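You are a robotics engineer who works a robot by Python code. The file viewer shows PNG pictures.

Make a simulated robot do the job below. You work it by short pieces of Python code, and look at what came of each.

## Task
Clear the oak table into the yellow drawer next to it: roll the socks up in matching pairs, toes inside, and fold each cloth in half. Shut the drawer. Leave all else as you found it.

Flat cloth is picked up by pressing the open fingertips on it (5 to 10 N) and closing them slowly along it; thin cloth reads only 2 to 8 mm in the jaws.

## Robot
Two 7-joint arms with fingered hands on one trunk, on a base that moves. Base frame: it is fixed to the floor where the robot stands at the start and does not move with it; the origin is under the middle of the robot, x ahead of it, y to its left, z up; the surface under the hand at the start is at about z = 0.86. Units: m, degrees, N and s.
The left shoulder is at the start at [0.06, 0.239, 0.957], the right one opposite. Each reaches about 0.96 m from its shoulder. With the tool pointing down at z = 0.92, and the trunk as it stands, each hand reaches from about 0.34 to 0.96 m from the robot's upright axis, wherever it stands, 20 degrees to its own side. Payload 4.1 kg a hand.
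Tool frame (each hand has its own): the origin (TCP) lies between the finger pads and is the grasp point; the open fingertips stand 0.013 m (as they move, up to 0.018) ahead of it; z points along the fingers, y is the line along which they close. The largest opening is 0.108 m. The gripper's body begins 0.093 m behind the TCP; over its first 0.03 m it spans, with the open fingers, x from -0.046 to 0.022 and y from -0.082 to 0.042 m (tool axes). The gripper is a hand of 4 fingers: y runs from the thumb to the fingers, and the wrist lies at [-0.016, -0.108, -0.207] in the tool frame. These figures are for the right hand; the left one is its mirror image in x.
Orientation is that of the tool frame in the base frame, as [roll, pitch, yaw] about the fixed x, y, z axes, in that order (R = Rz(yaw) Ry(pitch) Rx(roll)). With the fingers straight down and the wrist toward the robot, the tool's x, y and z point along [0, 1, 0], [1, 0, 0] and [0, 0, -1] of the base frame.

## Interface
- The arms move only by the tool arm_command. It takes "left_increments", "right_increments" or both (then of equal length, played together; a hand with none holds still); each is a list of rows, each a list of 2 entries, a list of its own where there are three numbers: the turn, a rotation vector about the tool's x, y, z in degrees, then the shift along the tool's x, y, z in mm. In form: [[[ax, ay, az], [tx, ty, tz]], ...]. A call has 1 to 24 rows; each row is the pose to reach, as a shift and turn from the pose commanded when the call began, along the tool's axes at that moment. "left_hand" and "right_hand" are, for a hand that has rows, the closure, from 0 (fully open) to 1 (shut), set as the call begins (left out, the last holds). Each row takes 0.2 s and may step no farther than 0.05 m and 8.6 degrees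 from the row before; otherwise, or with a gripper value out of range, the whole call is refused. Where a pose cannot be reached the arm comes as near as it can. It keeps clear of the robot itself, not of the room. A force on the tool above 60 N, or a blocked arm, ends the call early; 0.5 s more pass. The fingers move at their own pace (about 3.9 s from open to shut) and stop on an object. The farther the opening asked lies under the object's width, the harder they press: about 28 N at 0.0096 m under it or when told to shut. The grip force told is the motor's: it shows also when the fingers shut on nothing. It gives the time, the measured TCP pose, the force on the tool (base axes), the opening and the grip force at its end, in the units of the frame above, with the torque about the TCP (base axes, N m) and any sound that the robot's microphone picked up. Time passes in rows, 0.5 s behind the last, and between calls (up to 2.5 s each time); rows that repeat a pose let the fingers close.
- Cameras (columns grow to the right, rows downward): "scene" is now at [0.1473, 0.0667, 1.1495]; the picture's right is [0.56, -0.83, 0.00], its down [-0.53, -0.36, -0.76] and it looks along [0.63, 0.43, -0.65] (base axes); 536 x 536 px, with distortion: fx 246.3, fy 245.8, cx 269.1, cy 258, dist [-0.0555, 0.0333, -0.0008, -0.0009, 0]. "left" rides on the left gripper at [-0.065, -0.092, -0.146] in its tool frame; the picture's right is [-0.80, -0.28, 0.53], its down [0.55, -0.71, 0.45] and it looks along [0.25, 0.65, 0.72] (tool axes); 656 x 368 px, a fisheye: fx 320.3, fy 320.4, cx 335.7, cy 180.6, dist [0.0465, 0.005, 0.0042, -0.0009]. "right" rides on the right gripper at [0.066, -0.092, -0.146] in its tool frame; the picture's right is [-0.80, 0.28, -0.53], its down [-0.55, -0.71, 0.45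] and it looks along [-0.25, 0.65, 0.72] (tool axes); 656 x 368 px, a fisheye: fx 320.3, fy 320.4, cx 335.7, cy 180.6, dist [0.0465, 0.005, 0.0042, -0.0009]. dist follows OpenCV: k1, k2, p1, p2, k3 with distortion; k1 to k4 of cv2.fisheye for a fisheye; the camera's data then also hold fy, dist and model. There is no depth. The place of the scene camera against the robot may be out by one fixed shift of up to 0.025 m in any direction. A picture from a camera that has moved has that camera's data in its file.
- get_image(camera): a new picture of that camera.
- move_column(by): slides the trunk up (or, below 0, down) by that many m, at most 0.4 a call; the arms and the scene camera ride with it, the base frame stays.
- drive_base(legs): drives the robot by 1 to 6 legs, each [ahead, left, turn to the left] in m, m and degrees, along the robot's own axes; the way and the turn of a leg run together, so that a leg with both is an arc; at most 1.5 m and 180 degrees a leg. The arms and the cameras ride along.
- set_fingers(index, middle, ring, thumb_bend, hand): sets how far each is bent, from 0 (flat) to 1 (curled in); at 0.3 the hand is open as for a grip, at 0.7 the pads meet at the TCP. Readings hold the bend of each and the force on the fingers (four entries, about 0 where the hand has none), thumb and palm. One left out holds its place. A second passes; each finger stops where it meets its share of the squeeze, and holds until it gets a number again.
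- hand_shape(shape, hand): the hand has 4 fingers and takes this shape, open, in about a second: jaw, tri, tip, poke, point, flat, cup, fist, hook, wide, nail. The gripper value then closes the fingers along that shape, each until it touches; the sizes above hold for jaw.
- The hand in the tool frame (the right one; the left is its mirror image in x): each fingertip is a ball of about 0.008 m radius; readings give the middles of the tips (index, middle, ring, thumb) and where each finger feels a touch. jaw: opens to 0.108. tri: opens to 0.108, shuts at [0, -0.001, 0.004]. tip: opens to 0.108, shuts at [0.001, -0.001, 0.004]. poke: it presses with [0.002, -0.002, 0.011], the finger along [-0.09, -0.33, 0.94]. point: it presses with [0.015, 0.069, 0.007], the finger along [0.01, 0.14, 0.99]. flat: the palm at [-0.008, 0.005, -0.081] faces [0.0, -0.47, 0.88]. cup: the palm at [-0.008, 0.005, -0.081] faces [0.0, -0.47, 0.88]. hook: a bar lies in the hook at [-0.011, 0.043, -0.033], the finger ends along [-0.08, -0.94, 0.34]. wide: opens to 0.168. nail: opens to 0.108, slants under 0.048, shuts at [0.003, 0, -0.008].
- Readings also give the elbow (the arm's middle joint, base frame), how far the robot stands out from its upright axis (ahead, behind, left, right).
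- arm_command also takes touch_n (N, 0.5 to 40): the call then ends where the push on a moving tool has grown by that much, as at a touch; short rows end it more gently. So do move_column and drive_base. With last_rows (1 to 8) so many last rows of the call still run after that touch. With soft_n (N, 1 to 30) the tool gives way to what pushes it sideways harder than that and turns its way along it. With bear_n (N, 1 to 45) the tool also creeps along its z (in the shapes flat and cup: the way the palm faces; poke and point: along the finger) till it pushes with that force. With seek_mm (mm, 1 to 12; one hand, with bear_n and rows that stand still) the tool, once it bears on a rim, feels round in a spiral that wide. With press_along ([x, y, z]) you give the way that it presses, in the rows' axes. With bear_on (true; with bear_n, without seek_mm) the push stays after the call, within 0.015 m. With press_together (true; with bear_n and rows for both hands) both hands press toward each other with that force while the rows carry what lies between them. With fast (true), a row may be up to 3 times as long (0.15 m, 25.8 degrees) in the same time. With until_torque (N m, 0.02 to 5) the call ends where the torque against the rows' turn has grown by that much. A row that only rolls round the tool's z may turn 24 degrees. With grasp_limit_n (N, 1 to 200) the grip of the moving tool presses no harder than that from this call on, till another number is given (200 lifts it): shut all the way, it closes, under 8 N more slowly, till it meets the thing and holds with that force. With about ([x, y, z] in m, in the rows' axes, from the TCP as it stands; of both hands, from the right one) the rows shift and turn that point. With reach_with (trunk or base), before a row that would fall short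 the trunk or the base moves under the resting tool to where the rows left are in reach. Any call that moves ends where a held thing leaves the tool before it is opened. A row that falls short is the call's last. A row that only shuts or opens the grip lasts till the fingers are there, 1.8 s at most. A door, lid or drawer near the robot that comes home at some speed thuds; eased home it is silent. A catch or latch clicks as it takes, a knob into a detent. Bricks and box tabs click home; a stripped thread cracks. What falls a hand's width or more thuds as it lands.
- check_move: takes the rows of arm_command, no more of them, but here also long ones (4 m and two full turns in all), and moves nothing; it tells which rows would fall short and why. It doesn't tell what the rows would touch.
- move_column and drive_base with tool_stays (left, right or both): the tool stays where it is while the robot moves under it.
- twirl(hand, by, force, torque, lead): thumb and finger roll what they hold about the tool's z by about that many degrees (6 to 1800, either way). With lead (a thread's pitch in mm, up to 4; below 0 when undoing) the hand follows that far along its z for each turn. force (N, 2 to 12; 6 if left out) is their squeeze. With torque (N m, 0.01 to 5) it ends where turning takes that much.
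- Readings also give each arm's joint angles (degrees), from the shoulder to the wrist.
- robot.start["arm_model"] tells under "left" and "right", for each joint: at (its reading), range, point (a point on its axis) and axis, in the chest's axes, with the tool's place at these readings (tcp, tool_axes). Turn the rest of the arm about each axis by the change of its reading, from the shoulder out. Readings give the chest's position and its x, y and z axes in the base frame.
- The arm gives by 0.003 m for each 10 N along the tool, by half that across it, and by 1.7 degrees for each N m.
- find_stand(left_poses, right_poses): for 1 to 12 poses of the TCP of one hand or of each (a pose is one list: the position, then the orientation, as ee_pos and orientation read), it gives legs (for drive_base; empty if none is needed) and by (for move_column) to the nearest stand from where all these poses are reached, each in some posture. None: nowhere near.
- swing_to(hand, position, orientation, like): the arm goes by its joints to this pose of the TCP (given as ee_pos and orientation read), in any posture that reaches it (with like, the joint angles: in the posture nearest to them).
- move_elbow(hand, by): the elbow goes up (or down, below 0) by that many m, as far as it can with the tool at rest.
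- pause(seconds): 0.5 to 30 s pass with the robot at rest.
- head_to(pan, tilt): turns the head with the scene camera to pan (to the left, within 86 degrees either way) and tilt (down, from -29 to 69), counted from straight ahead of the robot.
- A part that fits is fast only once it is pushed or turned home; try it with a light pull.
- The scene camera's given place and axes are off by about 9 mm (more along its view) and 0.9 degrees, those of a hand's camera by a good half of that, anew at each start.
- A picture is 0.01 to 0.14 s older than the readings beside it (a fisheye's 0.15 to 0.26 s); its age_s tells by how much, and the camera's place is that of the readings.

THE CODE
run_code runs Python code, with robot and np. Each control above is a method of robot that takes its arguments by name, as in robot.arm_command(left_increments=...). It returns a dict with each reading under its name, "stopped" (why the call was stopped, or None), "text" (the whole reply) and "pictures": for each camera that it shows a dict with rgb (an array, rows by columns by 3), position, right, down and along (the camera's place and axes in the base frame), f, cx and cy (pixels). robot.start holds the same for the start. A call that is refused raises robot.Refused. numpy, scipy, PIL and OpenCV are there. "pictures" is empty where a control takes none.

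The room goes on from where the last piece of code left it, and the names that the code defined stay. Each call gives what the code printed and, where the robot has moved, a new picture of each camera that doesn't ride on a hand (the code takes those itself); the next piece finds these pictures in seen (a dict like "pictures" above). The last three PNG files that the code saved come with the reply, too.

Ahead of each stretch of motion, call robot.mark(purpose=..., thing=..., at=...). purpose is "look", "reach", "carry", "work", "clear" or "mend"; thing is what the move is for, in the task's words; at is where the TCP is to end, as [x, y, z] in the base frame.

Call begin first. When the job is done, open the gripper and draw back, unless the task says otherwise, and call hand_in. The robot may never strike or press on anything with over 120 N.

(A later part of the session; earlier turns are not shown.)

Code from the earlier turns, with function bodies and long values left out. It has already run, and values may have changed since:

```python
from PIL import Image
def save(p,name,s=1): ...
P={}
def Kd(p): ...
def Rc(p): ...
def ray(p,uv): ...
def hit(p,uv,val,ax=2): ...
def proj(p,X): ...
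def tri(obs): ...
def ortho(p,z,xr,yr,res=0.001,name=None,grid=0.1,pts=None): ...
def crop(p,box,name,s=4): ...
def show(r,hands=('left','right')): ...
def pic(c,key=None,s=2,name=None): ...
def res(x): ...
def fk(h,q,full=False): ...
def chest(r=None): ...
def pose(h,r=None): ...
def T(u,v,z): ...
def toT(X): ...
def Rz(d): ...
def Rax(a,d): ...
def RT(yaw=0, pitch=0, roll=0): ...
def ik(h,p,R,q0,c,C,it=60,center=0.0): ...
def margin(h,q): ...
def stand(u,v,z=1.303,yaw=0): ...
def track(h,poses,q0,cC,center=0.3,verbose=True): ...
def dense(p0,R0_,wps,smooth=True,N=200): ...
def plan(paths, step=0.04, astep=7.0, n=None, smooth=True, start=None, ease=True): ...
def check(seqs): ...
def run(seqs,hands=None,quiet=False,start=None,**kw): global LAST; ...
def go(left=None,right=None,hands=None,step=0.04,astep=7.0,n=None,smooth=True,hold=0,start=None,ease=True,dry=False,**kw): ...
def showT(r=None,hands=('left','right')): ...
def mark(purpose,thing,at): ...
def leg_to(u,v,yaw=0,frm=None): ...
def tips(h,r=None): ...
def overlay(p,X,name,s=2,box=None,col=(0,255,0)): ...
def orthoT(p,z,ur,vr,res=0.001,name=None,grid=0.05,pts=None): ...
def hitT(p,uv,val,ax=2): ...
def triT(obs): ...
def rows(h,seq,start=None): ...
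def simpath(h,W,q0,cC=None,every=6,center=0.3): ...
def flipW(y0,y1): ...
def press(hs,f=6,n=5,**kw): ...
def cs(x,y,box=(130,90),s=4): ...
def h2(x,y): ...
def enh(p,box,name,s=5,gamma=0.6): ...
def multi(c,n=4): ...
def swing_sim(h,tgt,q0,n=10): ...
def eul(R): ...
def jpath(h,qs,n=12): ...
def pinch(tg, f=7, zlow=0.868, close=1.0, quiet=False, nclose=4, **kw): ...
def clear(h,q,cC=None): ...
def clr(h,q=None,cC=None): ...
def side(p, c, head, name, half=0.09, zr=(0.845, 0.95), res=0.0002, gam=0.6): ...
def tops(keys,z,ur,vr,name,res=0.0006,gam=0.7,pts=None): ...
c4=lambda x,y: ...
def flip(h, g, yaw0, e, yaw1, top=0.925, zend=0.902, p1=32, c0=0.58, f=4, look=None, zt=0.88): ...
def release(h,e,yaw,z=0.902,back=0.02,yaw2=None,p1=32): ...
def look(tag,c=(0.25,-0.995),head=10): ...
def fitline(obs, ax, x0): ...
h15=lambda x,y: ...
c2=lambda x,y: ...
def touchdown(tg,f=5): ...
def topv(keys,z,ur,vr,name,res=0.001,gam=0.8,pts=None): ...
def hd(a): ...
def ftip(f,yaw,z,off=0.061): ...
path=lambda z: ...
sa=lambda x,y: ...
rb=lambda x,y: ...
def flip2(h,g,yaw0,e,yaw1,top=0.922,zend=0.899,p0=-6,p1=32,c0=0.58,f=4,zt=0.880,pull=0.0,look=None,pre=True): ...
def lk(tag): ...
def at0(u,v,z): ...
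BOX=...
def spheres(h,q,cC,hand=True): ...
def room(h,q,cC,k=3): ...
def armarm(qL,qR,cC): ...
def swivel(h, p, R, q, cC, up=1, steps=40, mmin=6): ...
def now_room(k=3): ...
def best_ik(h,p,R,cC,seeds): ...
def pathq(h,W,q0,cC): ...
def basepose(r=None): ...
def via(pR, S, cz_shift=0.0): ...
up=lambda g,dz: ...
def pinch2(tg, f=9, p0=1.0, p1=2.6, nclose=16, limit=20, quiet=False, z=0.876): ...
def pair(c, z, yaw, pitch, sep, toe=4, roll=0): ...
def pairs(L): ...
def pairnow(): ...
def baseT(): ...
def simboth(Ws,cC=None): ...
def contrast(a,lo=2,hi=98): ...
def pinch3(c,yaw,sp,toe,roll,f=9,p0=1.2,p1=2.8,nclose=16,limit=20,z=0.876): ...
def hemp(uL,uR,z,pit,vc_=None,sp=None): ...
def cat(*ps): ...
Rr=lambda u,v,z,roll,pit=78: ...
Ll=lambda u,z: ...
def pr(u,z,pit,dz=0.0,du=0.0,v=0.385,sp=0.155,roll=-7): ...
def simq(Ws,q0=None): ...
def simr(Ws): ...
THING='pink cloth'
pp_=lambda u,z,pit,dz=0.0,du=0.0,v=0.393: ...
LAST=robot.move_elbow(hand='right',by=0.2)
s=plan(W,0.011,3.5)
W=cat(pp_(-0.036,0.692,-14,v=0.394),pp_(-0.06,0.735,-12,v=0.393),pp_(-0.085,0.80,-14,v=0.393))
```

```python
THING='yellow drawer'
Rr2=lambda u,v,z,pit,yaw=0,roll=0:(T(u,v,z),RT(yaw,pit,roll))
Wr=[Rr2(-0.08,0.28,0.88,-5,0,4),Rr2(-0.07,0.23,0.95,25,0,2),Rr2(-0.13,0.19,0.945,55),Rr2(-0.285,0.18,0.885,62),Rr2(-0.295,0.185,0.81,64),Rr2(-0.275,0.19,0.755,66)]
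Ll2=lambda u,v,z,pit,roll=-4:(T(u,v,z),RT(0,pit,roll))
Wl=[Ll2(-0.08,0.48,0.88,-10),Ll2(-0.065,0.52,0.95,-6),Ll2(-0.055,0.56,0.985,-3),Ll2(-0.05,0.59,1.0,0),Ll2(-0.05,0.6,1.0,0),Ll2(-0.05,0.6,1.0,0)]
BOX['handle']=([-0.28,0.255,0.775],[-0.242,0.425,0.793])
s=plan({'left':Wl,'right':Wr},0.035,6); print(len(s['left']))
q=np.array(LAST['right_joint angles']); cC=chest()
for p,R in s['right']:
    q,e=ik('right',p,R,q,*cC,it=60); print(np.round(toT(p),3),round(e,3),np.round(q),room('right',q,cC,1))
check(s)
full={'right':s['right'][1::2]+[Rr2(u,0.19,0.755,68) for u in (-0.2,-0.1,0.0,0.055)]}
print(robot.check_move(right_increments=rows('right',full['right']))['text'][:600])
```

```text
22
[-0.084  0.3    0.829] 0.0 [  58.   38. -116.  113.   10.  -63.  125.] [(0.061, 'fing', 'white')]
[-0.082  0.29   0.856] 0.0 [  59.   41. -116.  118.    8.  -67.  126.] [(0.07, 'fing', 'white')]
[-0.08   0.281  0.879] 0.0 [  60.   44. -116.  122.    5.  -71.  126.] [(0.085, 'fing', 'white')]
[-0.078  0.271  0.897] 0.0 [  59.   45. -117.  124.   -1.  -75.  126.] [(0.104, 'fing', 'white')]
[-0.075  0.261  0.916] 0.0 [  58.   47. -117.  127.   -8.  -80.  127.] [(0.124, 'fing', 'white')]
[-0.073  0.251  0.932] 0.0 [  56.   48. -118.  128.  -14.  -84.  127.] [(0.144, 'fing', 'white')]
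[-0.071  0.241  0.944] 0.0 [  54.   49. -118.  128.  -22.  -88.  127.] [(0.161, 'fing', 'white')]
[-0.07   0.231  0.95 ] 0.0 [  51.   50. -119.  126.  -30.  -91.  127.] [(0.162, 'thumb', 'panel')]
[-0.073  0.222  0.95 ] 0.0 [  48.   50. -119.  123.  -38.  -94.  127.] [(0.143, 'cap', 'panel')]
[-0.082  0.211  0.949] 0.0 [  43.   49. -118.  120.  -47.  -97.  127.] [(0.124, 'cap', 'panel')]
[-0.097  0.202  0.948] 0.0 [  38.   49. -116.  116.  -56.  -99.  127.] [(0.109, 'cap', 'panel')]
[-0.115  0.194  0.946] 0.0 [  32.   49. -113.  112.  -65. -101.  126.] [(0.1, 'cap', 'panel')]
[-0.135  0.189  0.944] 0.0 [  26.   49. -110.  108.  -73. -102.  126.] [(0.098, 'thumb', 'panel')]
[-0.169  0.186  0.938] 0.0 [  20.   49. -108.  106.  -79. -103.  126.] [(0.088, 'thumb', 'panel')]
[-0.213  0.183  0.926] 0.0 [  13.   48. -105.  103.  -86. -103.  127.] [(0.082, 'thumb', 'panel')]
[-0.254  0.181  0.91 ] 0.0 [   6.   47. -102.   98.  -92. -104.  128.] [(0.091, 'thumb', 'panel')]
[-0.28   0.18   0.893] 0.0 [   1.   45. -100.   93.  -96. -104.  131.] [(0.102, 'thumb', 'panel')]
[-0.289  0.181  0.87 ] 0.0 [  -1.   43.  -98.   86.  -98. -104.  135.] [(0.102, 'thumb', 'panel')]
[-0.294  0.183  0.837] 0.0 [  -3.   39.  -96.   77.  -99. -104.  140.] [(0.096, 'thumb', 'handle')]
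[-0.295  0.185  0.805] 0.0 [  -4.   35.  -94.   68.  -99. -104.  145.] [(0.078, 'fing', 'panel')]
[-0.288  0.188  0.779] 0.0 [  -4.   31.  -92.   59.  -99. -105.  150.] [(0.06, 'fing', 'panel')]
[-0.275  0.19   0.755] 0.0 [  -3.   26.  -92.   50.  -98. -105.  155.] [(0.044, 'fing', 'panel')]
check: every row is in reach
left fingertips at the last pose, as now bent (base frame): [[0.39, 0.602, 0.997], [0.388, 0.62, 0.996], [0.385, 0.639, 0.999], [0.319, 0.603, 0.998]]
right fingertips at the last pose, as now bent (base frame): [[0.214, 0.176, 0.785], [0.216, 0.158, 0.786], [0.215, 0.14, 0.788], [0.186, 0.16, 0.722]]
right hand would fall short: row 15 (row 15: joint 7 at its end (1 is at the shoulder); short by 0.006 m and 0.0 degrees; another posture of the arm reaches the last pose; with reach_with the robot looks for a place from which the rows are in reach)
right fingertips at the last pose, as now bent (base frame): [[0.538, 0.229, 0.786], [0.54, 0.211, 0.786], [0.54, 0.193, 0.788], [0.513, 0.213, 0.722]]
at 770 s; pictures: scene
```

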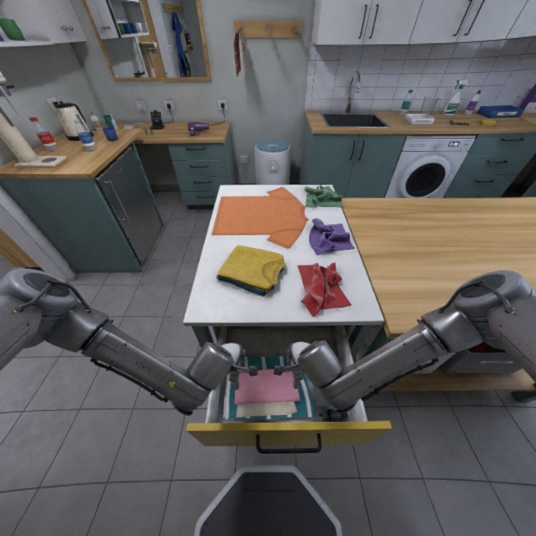

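```python
Rt2=lambda u,v,z,pit,tw:(T(u,v,z),RT(0,pit,0)@Rax([0,0,1],tw))
for tw in (-25,25):
    Wr=[Rr2(-0.08,0.28,0.88,-5,0,4),Rt2(-0.07,0.23,0.95,25,tw*0.2),Rt2(-0.13,0.19,0.945,55,tw*0.5),Rt2(-0.285,0.18,0.885,62,tw*0.8),Rt2(-0.295,0.185,0.81,64,tw),Rt2(-0.275,0.19,0.755,66,tw)]
    s=plan({'left':Wl,'right':Wr},0.035,6)
    full=s['right'][1::2]+[Rt2(u,0.19,0.755,66,tw) for u in (-0.2,-0.1,0.0,0.065)]
    print(tw,robot.check_move(right_increments=rows('right',full))['text'][:300])
    q=np.array(LAST['right_joint angles'])
    for p,R in full:
        q,e=ik('right',p,R,q,*cC,it=60); print('  ',np.round(toT(p),3),round(e,3),np.round(q),room('right',q,cC,1))
```

```text
-25 every row is in reach
right fingertips at the last pose, as now bent (base frame): [[0.544, 0.244, 0.779], [0.549, 0.228, 0.787], [0.551, 0.212, 0.795], [0.525, 0.201, 0.726]]
   [-0.082  0.29   0.857] 0.0 [  59.   41. -116.  118.    8.  -67.  126.] [(0.071, 'fing', 'white')]
   [-0.078  0.27   0.898] 0.0 [  59.   45. -117.  124.   -1.  -75.  126.] [(0.104, 'fing', 'white')]
   [-0.073  0.251  0.932] 0.0 [  57.   48. -118.  128.  -14.  -84.  125.] [(0.144, 'fing', 'white')]
   [-0.07   0.232  0.95 ] 0.0 [  53.   50. -120.  126.  -30.  -90.  123.] [(0.162, 'thumb', 'panel')]
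   [-0.082  0.212  0.949] 0.0 [  46.   50. -121.  120.  -47.  -94.  122.] [(0.126, 'cap', 'panel')]
   [-0.114  0.194  0.947] 0.0 [  38.   50. -120.  113.  -65.  -99.  121.] [(0.099, 'cap', 'panel')]
   [-0.166  0.186  0.938] 0.0 [  29.   50. -118.  107.  -79. -101.  118.] [(0.09, 'thumb', 'panel')]
   [-0.251  0.181  0.911] 0.0 [  16.   49. -115.  100.  -91. -103.  115.] [(0.091, 'thumb', 'panel')]
   [-0.289  0.18   0.872] 0.0 [  10.   46. -112.   89.  -97. -103.  117.] [(0.101, 'thumb', 'panel')]
   [-0.295  0.185  0.806] 0.0 [   7.   39. -111.   72.  -96. -103.  123.] [(0.077, 'fing', 'panel')]
   [-0.275  0.19   0.755] 0.0 [   6.   31. -109.   56.  -94. -104.  132.] [(0.035, 'fing', 'handle')]
   [-0.2    0.19   0.755] 0.0 [  15.   30. -115.   56.  -84. -102.  134.] [(-0.012, 'fing', 'panel')]
   [-0.1    0.19   0.755] 0.0 [  25.   28. -123.   52.  -72.  -99.  140.] [(-0.038, 'palm', 'panel')]
   [-0.     0.19   0.755] 0.0 [  32.   23. -126.   42.  -64.  -92.  149.] [(-0.048, 'j7', 'panel')]
   [0.065 0.19  0.755] 0.0 [  34.   19. -125.   29.  -62.  -84.  156.] [(-0.025, 'j7', 'wallR')]
25 right hand would fall short: row 11, 12, 13, 14, 15 (row 11: joint 7 at its end (1 is at the shoulder); short by 0.013 m and 0.0 degrees; another posture of the arm reaches the last pose; with reach_with the robot looks for a place from which the rows are in reach)
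right fingertips at the last pose,
   [-0.082  0.29   0.857] 0.0 [  59.   41. -116.  118.    8.  -67.  126.] [(0.07, 'fing', 'white')]
   [-0.078  0.27   0.898] 0.0 [  59.   45. -117.  125.   -1.  -76.  127.] [(0.105, 'fing', 'white')]
   [-0.073  0.251  0.932] 0.0 [  56.   47. -117.  128.  -12.  -88.  128.] [(0.145, 'fing', 'white')]
   [-0.07   0.231  0.95 ] 0.0 [  51.   47. -118.  127.  -26.  -97.  129.] [(0.162, 'thumb', 'panel')]
   [-0.082  0.212  0.949] 0.0 [  42.   47. -117.  120.  -43. -103.  131.] [(0.128, 'cap', 'panel')]
   [-0.114  0.194  0.947] 0.0 [  29.   47. -110.  112.  -62. -105.  132.] [(0.104, 'cap', 'panel')]
   [-0.166  0.186  0.938] 0.0 [  16.   46. -102.  106.  -76. -106.  135.] [(0.09, 'thumb', 'panel')]
   [-0.252  0.181  0.911] 0.0 [   1.   44.  -96.   98.  -89. -106.  141.] [(0.091, 'thumb', 'panel')]
   [-0.289  0.18   0.871] 0.0 [  -7.   39.  -90.   86.  -94. -107.  151.] [(0.099, 'thumb', 'handle')]
   [-0.295  0.185  0.806] 0.0 [  -9.   30.  -87.   68.  -92. -107.  165.] [(0.077, 'fing', 'panel')]
   [-0.275  0.19   0.755] 0.016 [  -7.   23.  -86.   52.  -90. -106.  171.] [(0.043, 'fing', 'panel')]
   [-0.2    0.19   0.755] 0.011 [  -2.   23.  -81.   52.  -90. -100.  171.] [(-0.012, 'fing', 'panel')]
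   [-0.1    0.19   0.755] 0.013 [  4.  20. -74.  48. -90. -91. 171.] [(-0.033, 'palm', 'panel')]
   [-0.     0.19   0.755] 0.032 [  9.  16. -60.  40. -98. -78. 171.] [(-0.048, 'j7', 'panel')]
   [0.065 0.19  0.755] 0.045 [ 15.  13. -58.  33. -97. -73. 171.] [(-0.044, 'fore', 'panel')]
at 770 s; pictures: scene
```

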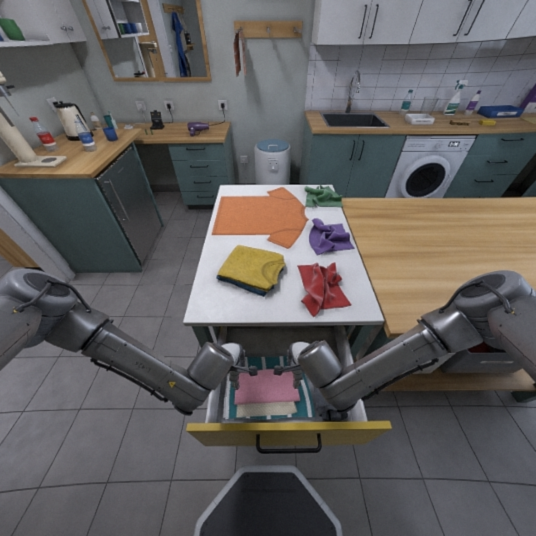

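```python
tw=-25
Wr=[Rr2(-0.08,0.28,0.88,-5,0,4),Rt2(-0.07,0.23,0.95,25,tw*0.2),Rt2(-0.13,0.19,0.945,55,tw*0.5),Rt2(-0.285,0.18,0.885,62,tw*0.8),Rt2(-0.295,0.185,0.81,64,tw),Rt2(-0.275,0.19,0.755,66,tw)]
s=plan({'left':Wl,'right':Wr},0.035,6)
mark('reach',THING,T(-0.26,0.19,0.755))
run({h:s[h][:3] for h in s},quiet=True)
P['l_f0']=multi('left',4); P['r_f0']=multi('right',4)
save(P['l_f0'],'a.png',1.6); save(P['r_f0'],'b.png',1.6)
enh(P['l_f0'],(480,20,656,200),'c.png',5,0.7)
```

```text
at 771 s; pictures: scene, a.png, b.png, c.png
```

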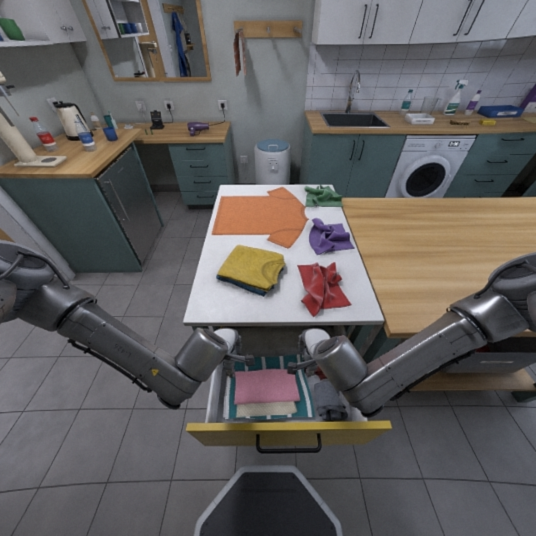

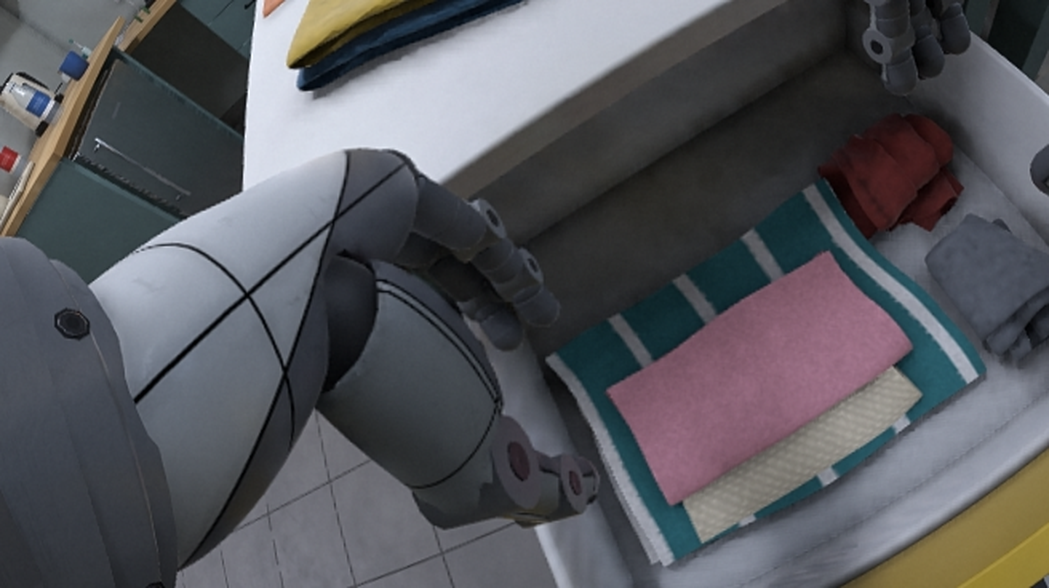

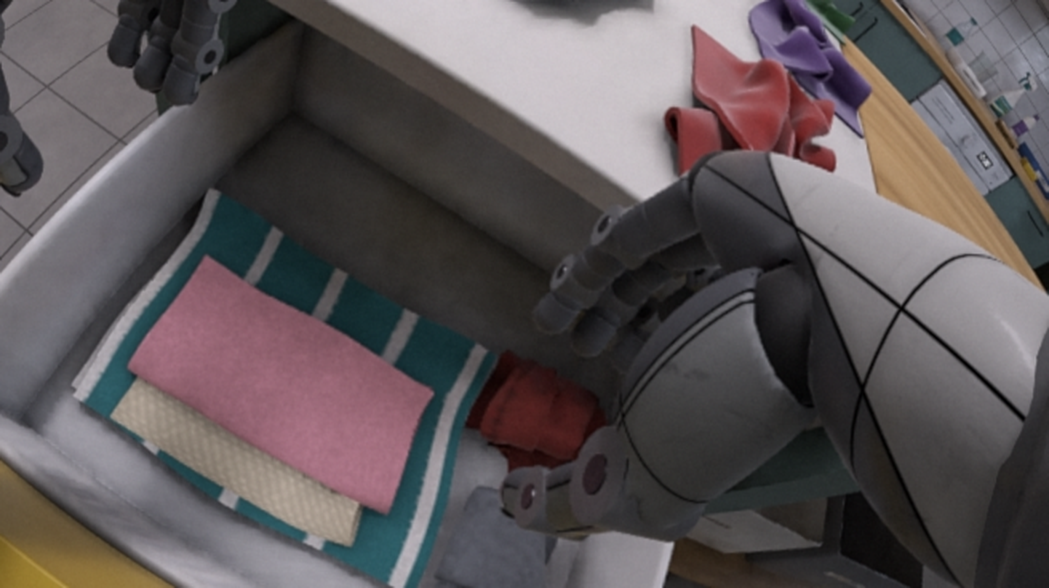

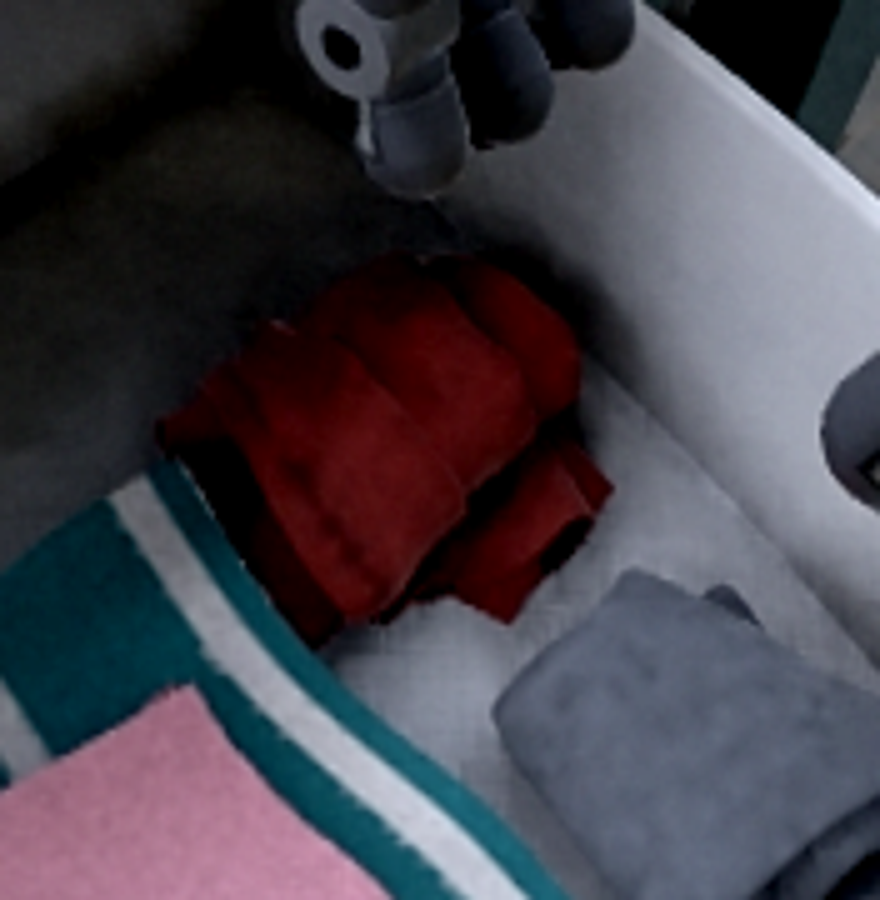

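```python
rest={h:s[h][3:] for h in s}
if 'every row' in check(rest):
    run(rest,hands={'left':0.1,'right':1.0})
    now_room()
    print(np.round(toT(tips('right')),4))
    P['r_f1']=multi('right',2); save(P['r_f1'],'b.png',1.5)
    Wp=[Rt2(0.03,0.19,0.755,66,tw)]; go(right=Wp,step=0.02,dry=True)
```

```text
check: every row is in reach
left fingertips at the last pose, as now bent (base frame): [[0.39, 0.602, 0.997], [0.387, 0.62, 0.995], [0.384, 0.639, 0.998], [0.319, 0.603, 0.997]]
right fingertips at the last pose, as now bent (base frame): [[0.208, 0.19, 0.779], [0.212, 0.174, 0.786], [0.214, 0.158, 0.794], [0.188, 0.147, 0.726]]
t 774.9 stopped: None base uv [-0.5205  0.3959] hd 7.9 chest z 1.3843
  left uvz [-0.0492  0.6001  0.9994] [-180.0, 4.0, 99.2] F [-0.1  1.4  0.9] gap 0.0983 grip 0.1 ff [0.0, 0.1, 0.0, 0.0, 0.0, 0.1]
     q [68.8, 68.0, -118.3, 137.3, 2.0, -65.5, 122.1] elbow [-0.18  0.92  1.38] bend [0.35, 0.34, 0.34, 0.33]
  right uvz [-0.2758  0.1903  0.755 ] [116.3, 22.7, 109.9] F [-1.2  3.3 -1.4] gap 0.0 grip 2.7 ff [0.0, 0.0, 0.0, 0.0, 0.1, 0.0]
     q [2.9, 32.3, -101.5, 55.9, -100.5, -99.9, 132.7] elbow [-0.45 -0.03  1.04] bend [0.7, 0.71, 0.71, 0.7]
  extra: ["left joints allow a turn about the tool's z of: [360.0, -70.0]", "right joints allow a turn about the tool's z of: [40.0, -290.0]", 'stops so far: 1, the hardest at 91 N']
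left [(0.186, 'fing', 'white'), (0.216, 'fing', 'cabL'), (0.227, 'knuck', 'white')]
right [(0.036, 'fing', 'handle'), (0.043, 'fing', 'panel'), (0.07, 'knuck', 'handle')]
arm-arm (0.453, 'cam', 'fing')
[[-0.2723  0.2001  0.7533]
 [-0.2698  0.1838  0.7594]
 [-0.2696  0.1666  0.7689]
 [-0.2755  0.1885  0.7474]]
rows 16
check: every row is in reach
right fingertips at the last pose, as now bent (base frame): [[0.499, 0.223, 0.754], [0.505, 0.207, 0.76], [0.507, 0.191, 0.769], [0.498, 0.211, 0.748]]
at 775 s; pictures: scene, b.png
```

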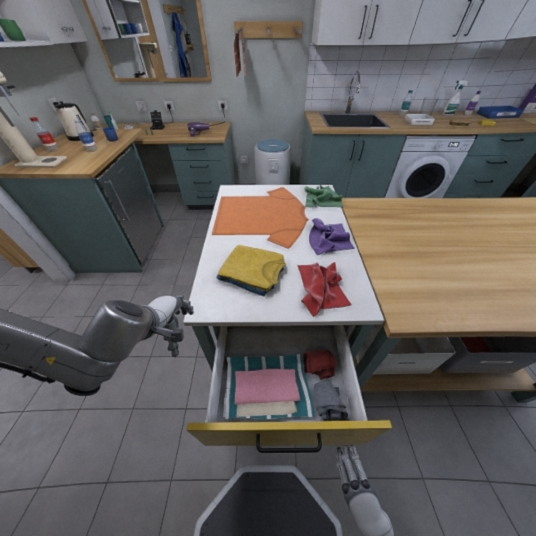

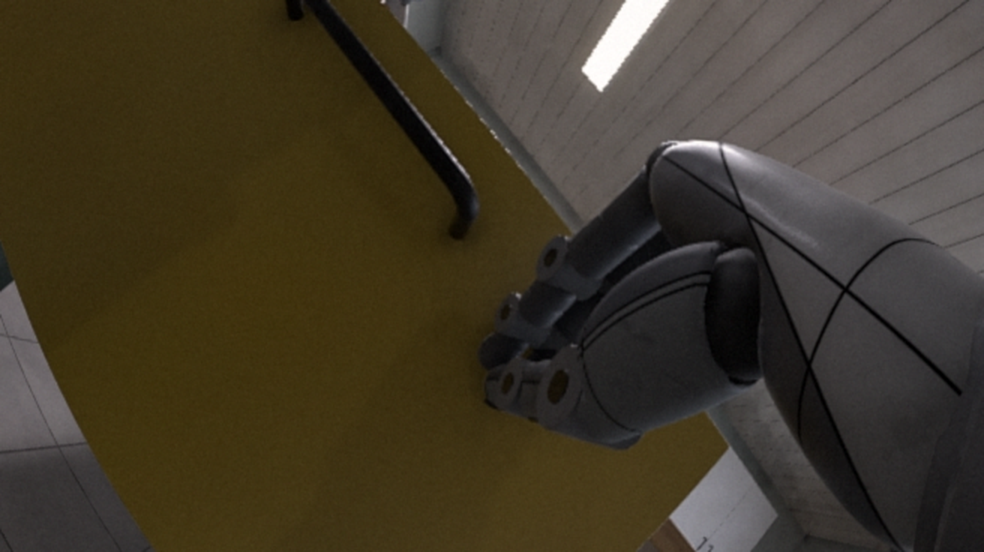

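```python
for k in ('panel','wallR','wallL','front','handle'): BOX.pop(k,None)
q=np.array(LAST['right_joint angles']); cC=chest()
for u in (-0.1,0.0,0.055):
    q,e=ik('right',*Rt2(u,0.19,0.753,67,tw),q,*cC,it=80); print(u,round(e,3),np.round(q),room('right',q,cC,3))
mark('work',THING,T(0.05,0.19,0.753))
us=np.r_[-0.268,-0.261,-0.254,-0.246,-0.235,np.linspace(-0.22,-0.016,13),-0.003,0.007,0.015,0.02]
sq={'right':[Rt2(u,0.19,0.753,67,tw) for u in us]}
if 'every row' in check(sq):
    run(sq)
    print([l for l in LAST['text'].split('\n') if any(w in l for w in ('sound','heard','thud','click'))])
    P['r_f2']=multi('right',2); P['l_f2']=multi('left',2); save(P['r_f2'],'b.png',1.5); save(P['l_f2'],'a.png',1.5)
```

```text
-0.1 0.0 [  21.   28. -113.   50.  -81.  -95.  140.] [(0.161, 'fing', 'white'), (0.194, 'fing', 'cabR'), (0.201, 'fing', 'oak')]
0.0 0.0 [  28.   24. -116.   39.  -74.  -89.  149.] [(0.061, 'fing', 'white'), (0.102, 'knuck', 'white'), (0.111, 'fing', 'cabR')]
0.055 0.0 [  30.   20. -114.   27.  -74.  -83.  155.] [(0.006, 'fing', 'white'), (0.047, 'knuck', 'white'), (0.067, 'palm', 'white')]
check: every row is in reach
right fingertips at the last pose, as now bent (base frame): [[0.49, 0.222, 0.752], [0.495, 0.205, 0.758], [0.497, 0.19, 0.767], [0.488, 0.209, 0.746]]
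t 779.8 stopped: None base uv [-0.5205  0.3959] hd 7.9 chest z 1.3848
  right uvz [0.0168 0.1896 0.7535] [115.1, 22.9, 109.3] F [-10.2   2.1   0.3] gap 0.0 grip 2.7 ff [5.9, 4.7, 1.8, 0.1, 0.0, 0.0]
     q [23.4, 24.5, -94.6, 35.8, -93.0, -80.3, 149.7] elbow [-0.3   0.03  1.05] bend [0.71, 0.72, 0.71, 0.7]
  extra: ['right_touch: [[0.0057, 0.0022, 0.0088], [-0.0115, 0.0032, 0.0077], [-0.0311, 0.0007, 0.0079], -]', "right joints allow a turn about the tool's z of: [30.0, -100.0]", 'stops so far: 1, the hardest at 91 N']
[]
at 780 s; pictures: scene, b.png, a.png
```

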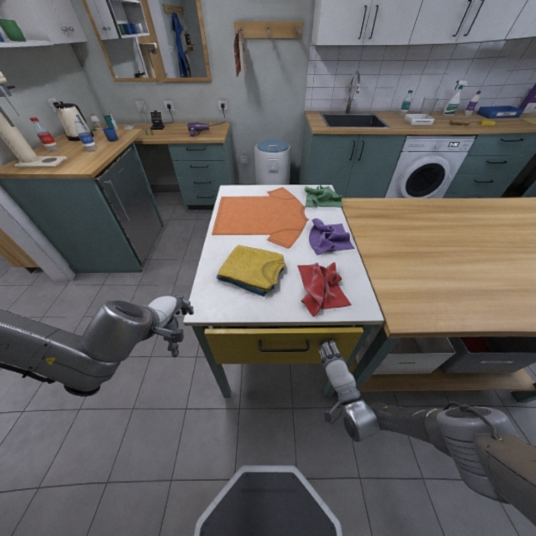

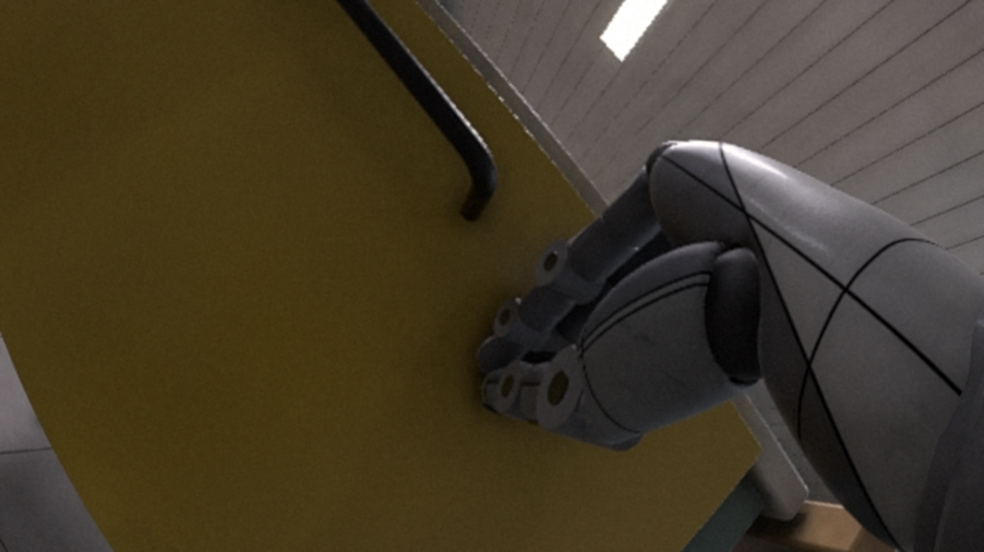

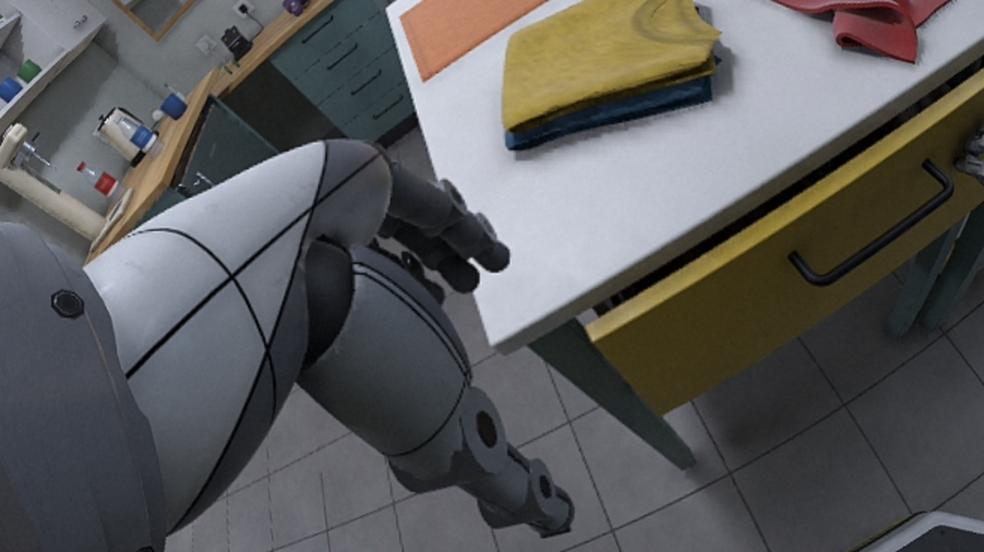

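```python
sq={'right':[Rt2(u,0.19,0.752,67,tw) for u in np.linspace(0.022,0.07,14)]}
if 'every row' in check(sq):
    run(sq,touch_n=9)
    print(LAST['stopped']); print([l for l in LAST['text'].split('\n') if any(w in l for w in ('sound','heard','thud','click'))])
    print(np.round(toT(tips('right')),4))
    P['r_f3']=multi('right',2); P['l_f3']=multi('left',3); save(P['r_f3'],'b.png',1.5); save(P['l_f3'],'a.png',1.5)
```

```text
check: every row is in reach
right fingertips at the last pose, as now bent (base frame): [[0.542, 0.23, 0.749], [0.546, 0.212, 0.755], [0.548, 0.197, 0.764], [0.54, 0.217, 0.744]]
t 783.0 stopped: stopped in row 13 (right hand): the force on the tool changed by as much as was asked; the commanded pose now lies on the row's line, as far along as the tool got base uv [-0.5204  0.3959] hd 7.9 chest z 1.3847
  right uvz [0.0572 0.19   0.7511] [115.0, 23.0, 109.2] F [-5.1  2.  -0.2] gap 0.0 grip 2.9 ff [0.0, 2.5, 1.5, 0.1, 0.1, 0.0]
     q [26.0, 20.0, -94.2, 25.8, -93.2, -78.0, 155.7] elbow [-0.29  0.06  1.05] bend [0.71, 0.72, 0.71, 0.68]
  extra: ['right_touch: [-, [-0.0096, 0.0038, 0.0063], [-0.0307, 0.0012, 0.0081], -]', "right joints allow a turn about the tool's z of: [20.0, -100.0]", 'heard: click', 'stops so far: 1, the hardest at 91 N', "stopped in row 13 (right hand): the force on the tool changed by as much as was asked; the commanded pose now lies on the row's line, as far along as the tool got"]
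stopped in row 13 (right hand): the force on the tool changed by as much as was asked; the commanded pose now lies on the row's line, as far along as the tool got
['heard: click']
[[0.0604 0.1996 0.7485]
 [0.0612 0.1815 0.7543]
 [0.0625 0.1665 0.7639]
 [0.0568 0.1876 0.7436]]
at 783 s; pictures: scene, b.png, a.png
```

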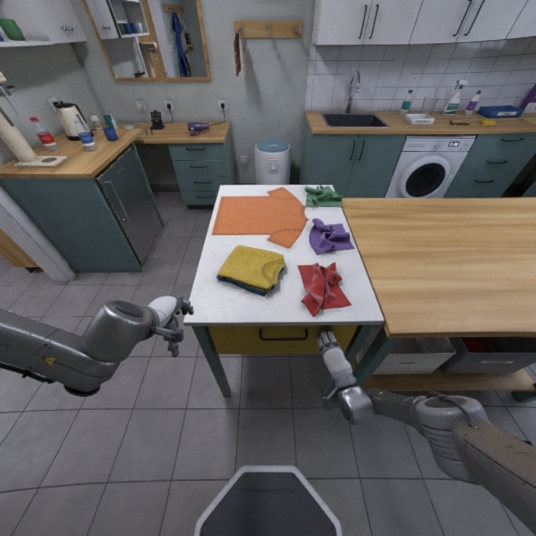

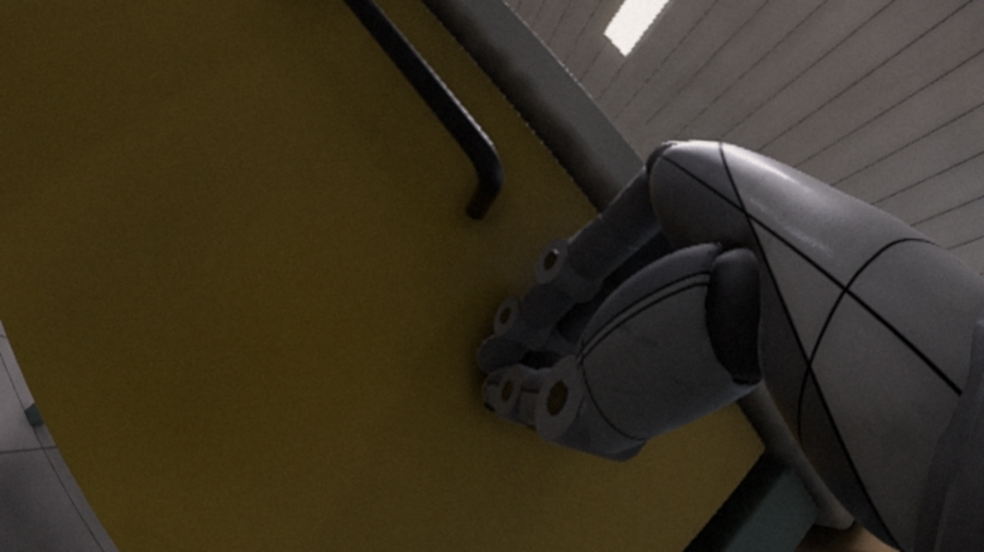

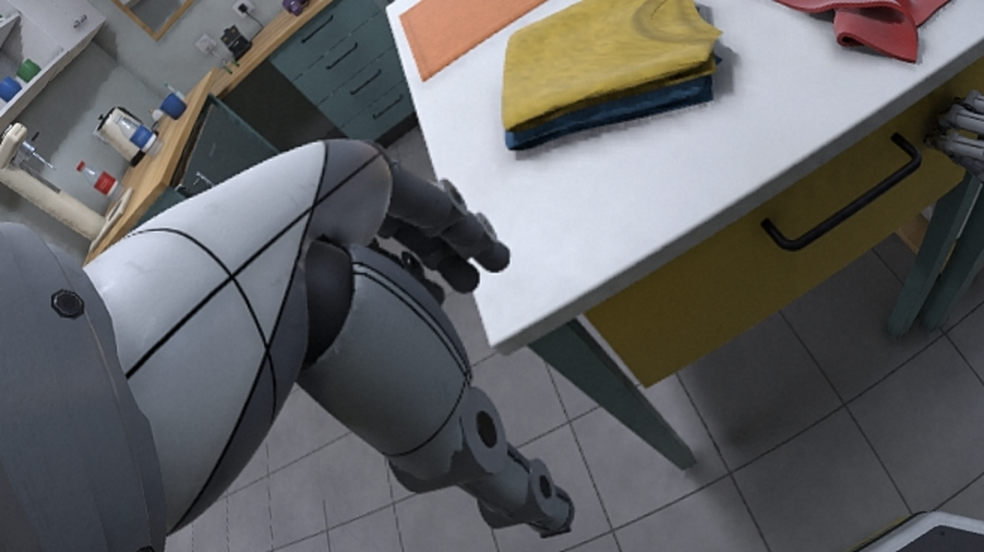

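```python
mark('clear',THING,T(-0.15,0.17,0.84))
Wr=[Rt2(0.0,0.19,0.755,66,tw),Rt2(-0.08,0.18,0.785,60,tw*0.7),Rt2(-0.15,0.17,0.84,52,tw*0.4)]
s=plan({'right':Wr},n=9); s['right']+=[s['right'][-1]]*2
if 'every row' in check(s):
    run({'right':s['right'][:3]},quiet=True)
    run({'right':s['right'][3:]+[s['right'][-1]]*8},hands={'right':0.0})
    print([l for l in LAST['text'].split('\n') if any(w in l for w in ('sound','heard','thud','click'))])
    P['s_f4']=multi('scene',4); save(P['s_f4'],'c.png',2)
    P['r_f4']=multi('right',2); P['l_f4']=multi('left',3); save(P['r_f4'],'b.png',1.5)
    Image.fromarray(np.hstack([orthoT(robot.start['pictures']['scene'],0.86,(0.0,0.8),(-0.05,0.7),0.0012),orthoT(P['s_f4'],0.86,(0.0,0.8),(-0.05,0.7),0.0012)])).save('a.png')
```

```text
check: every row is in reach
right fingertips at the last pose, as now bent (base frame): [[0.326, 0.175, 0.839], [0.329, 0.156, 0.841], [0.331, 0.14, 0.846], [0.32, 0.164, 0.833]]
t 787.5 stopped: None base uv [-0.5205  0.3959] hd 7.9 chest z 1.3843
  right uvz [-0.1498  0.1702  0.8396] [128.1, 7.7, 104.9] F [-1.3  2.4 -0.5] gap 0.1057 grip 0.0 ff [0.1, 0.0, 0.0, 0.0, 0.0, 0.1]
     q [10.7, 47.6, -93.2, 89.3, -85.3, -82.3, 131.0] elbow [-0.4  -0.11  1.11] bend [0.3, 0.3, 0.3, 0.31]
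  extra: ['left_mean force: [-0.64, 0.84, -0.36]', 'right_mean force: [-1.85, 2.13, -0.49]', "right joints allow a turn about the tool's z of: [150.0, -260.0]", 'stops so far: 1, the hardest at 91 N']
[]
at 788 s; pictures: scene, c.png, b.png, a.png
```

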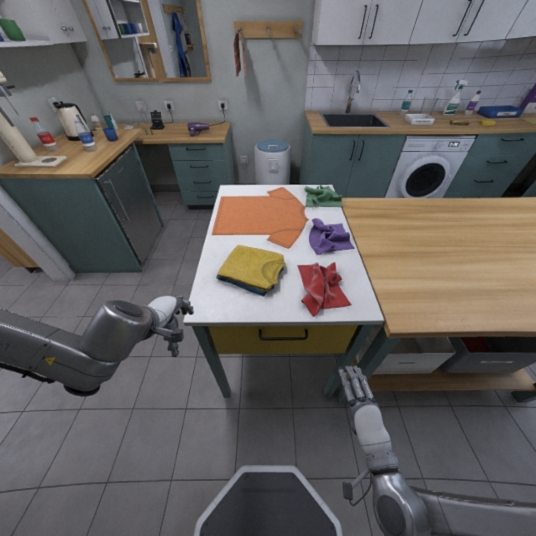

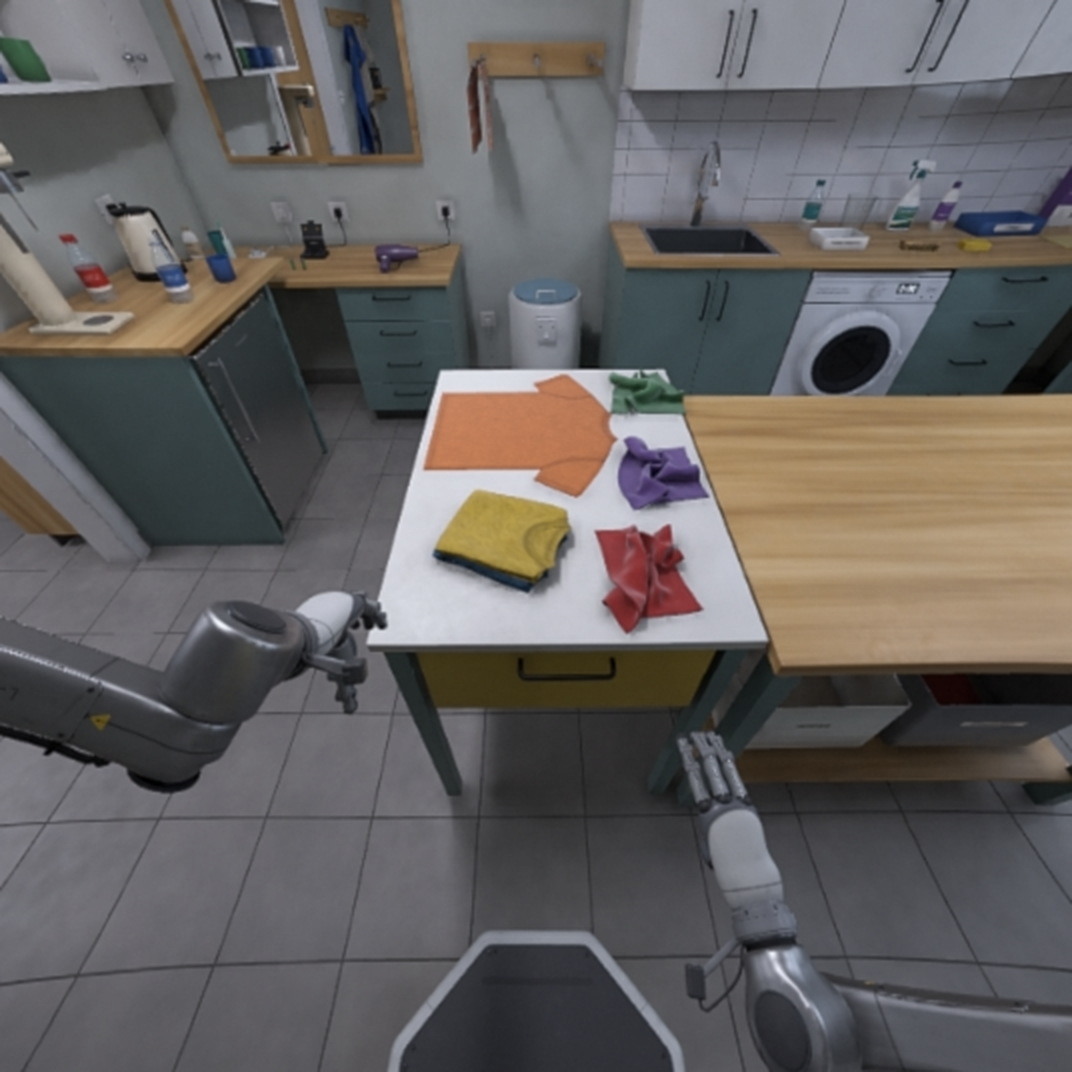

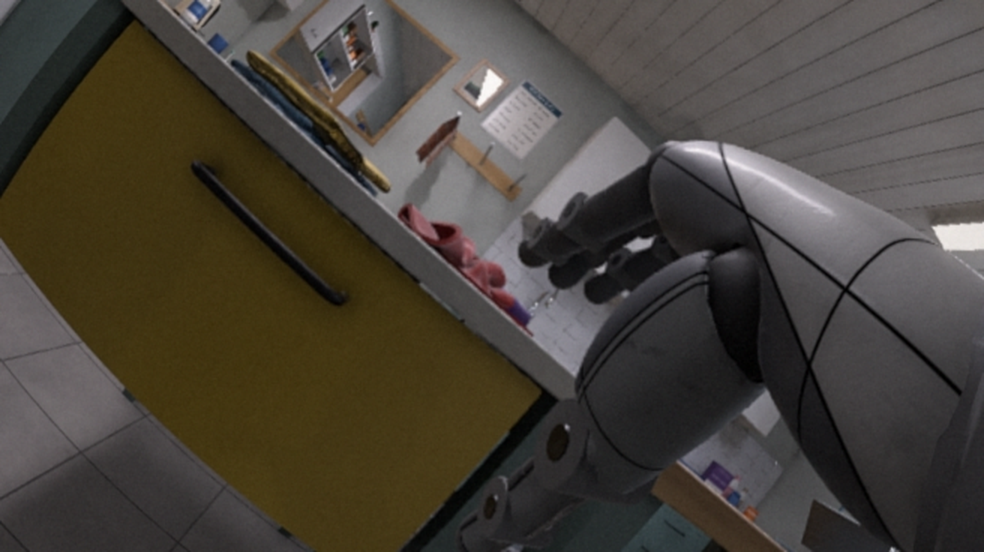

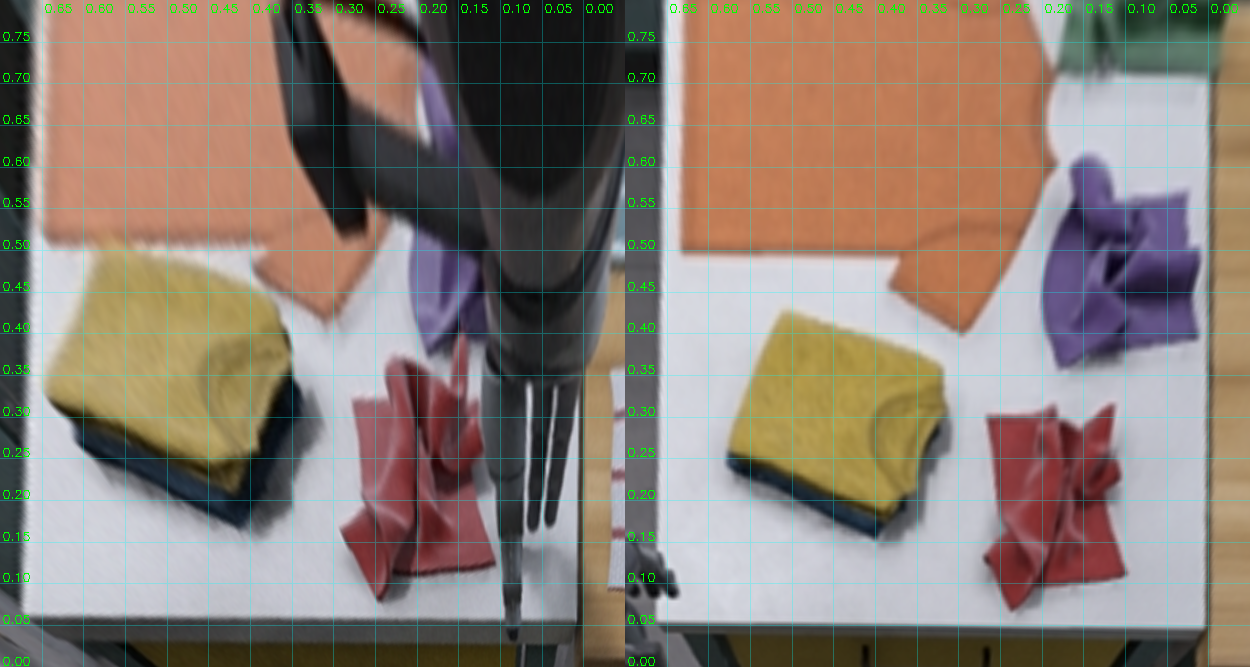

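Request:
hand_in()

```text
Handed in.
```

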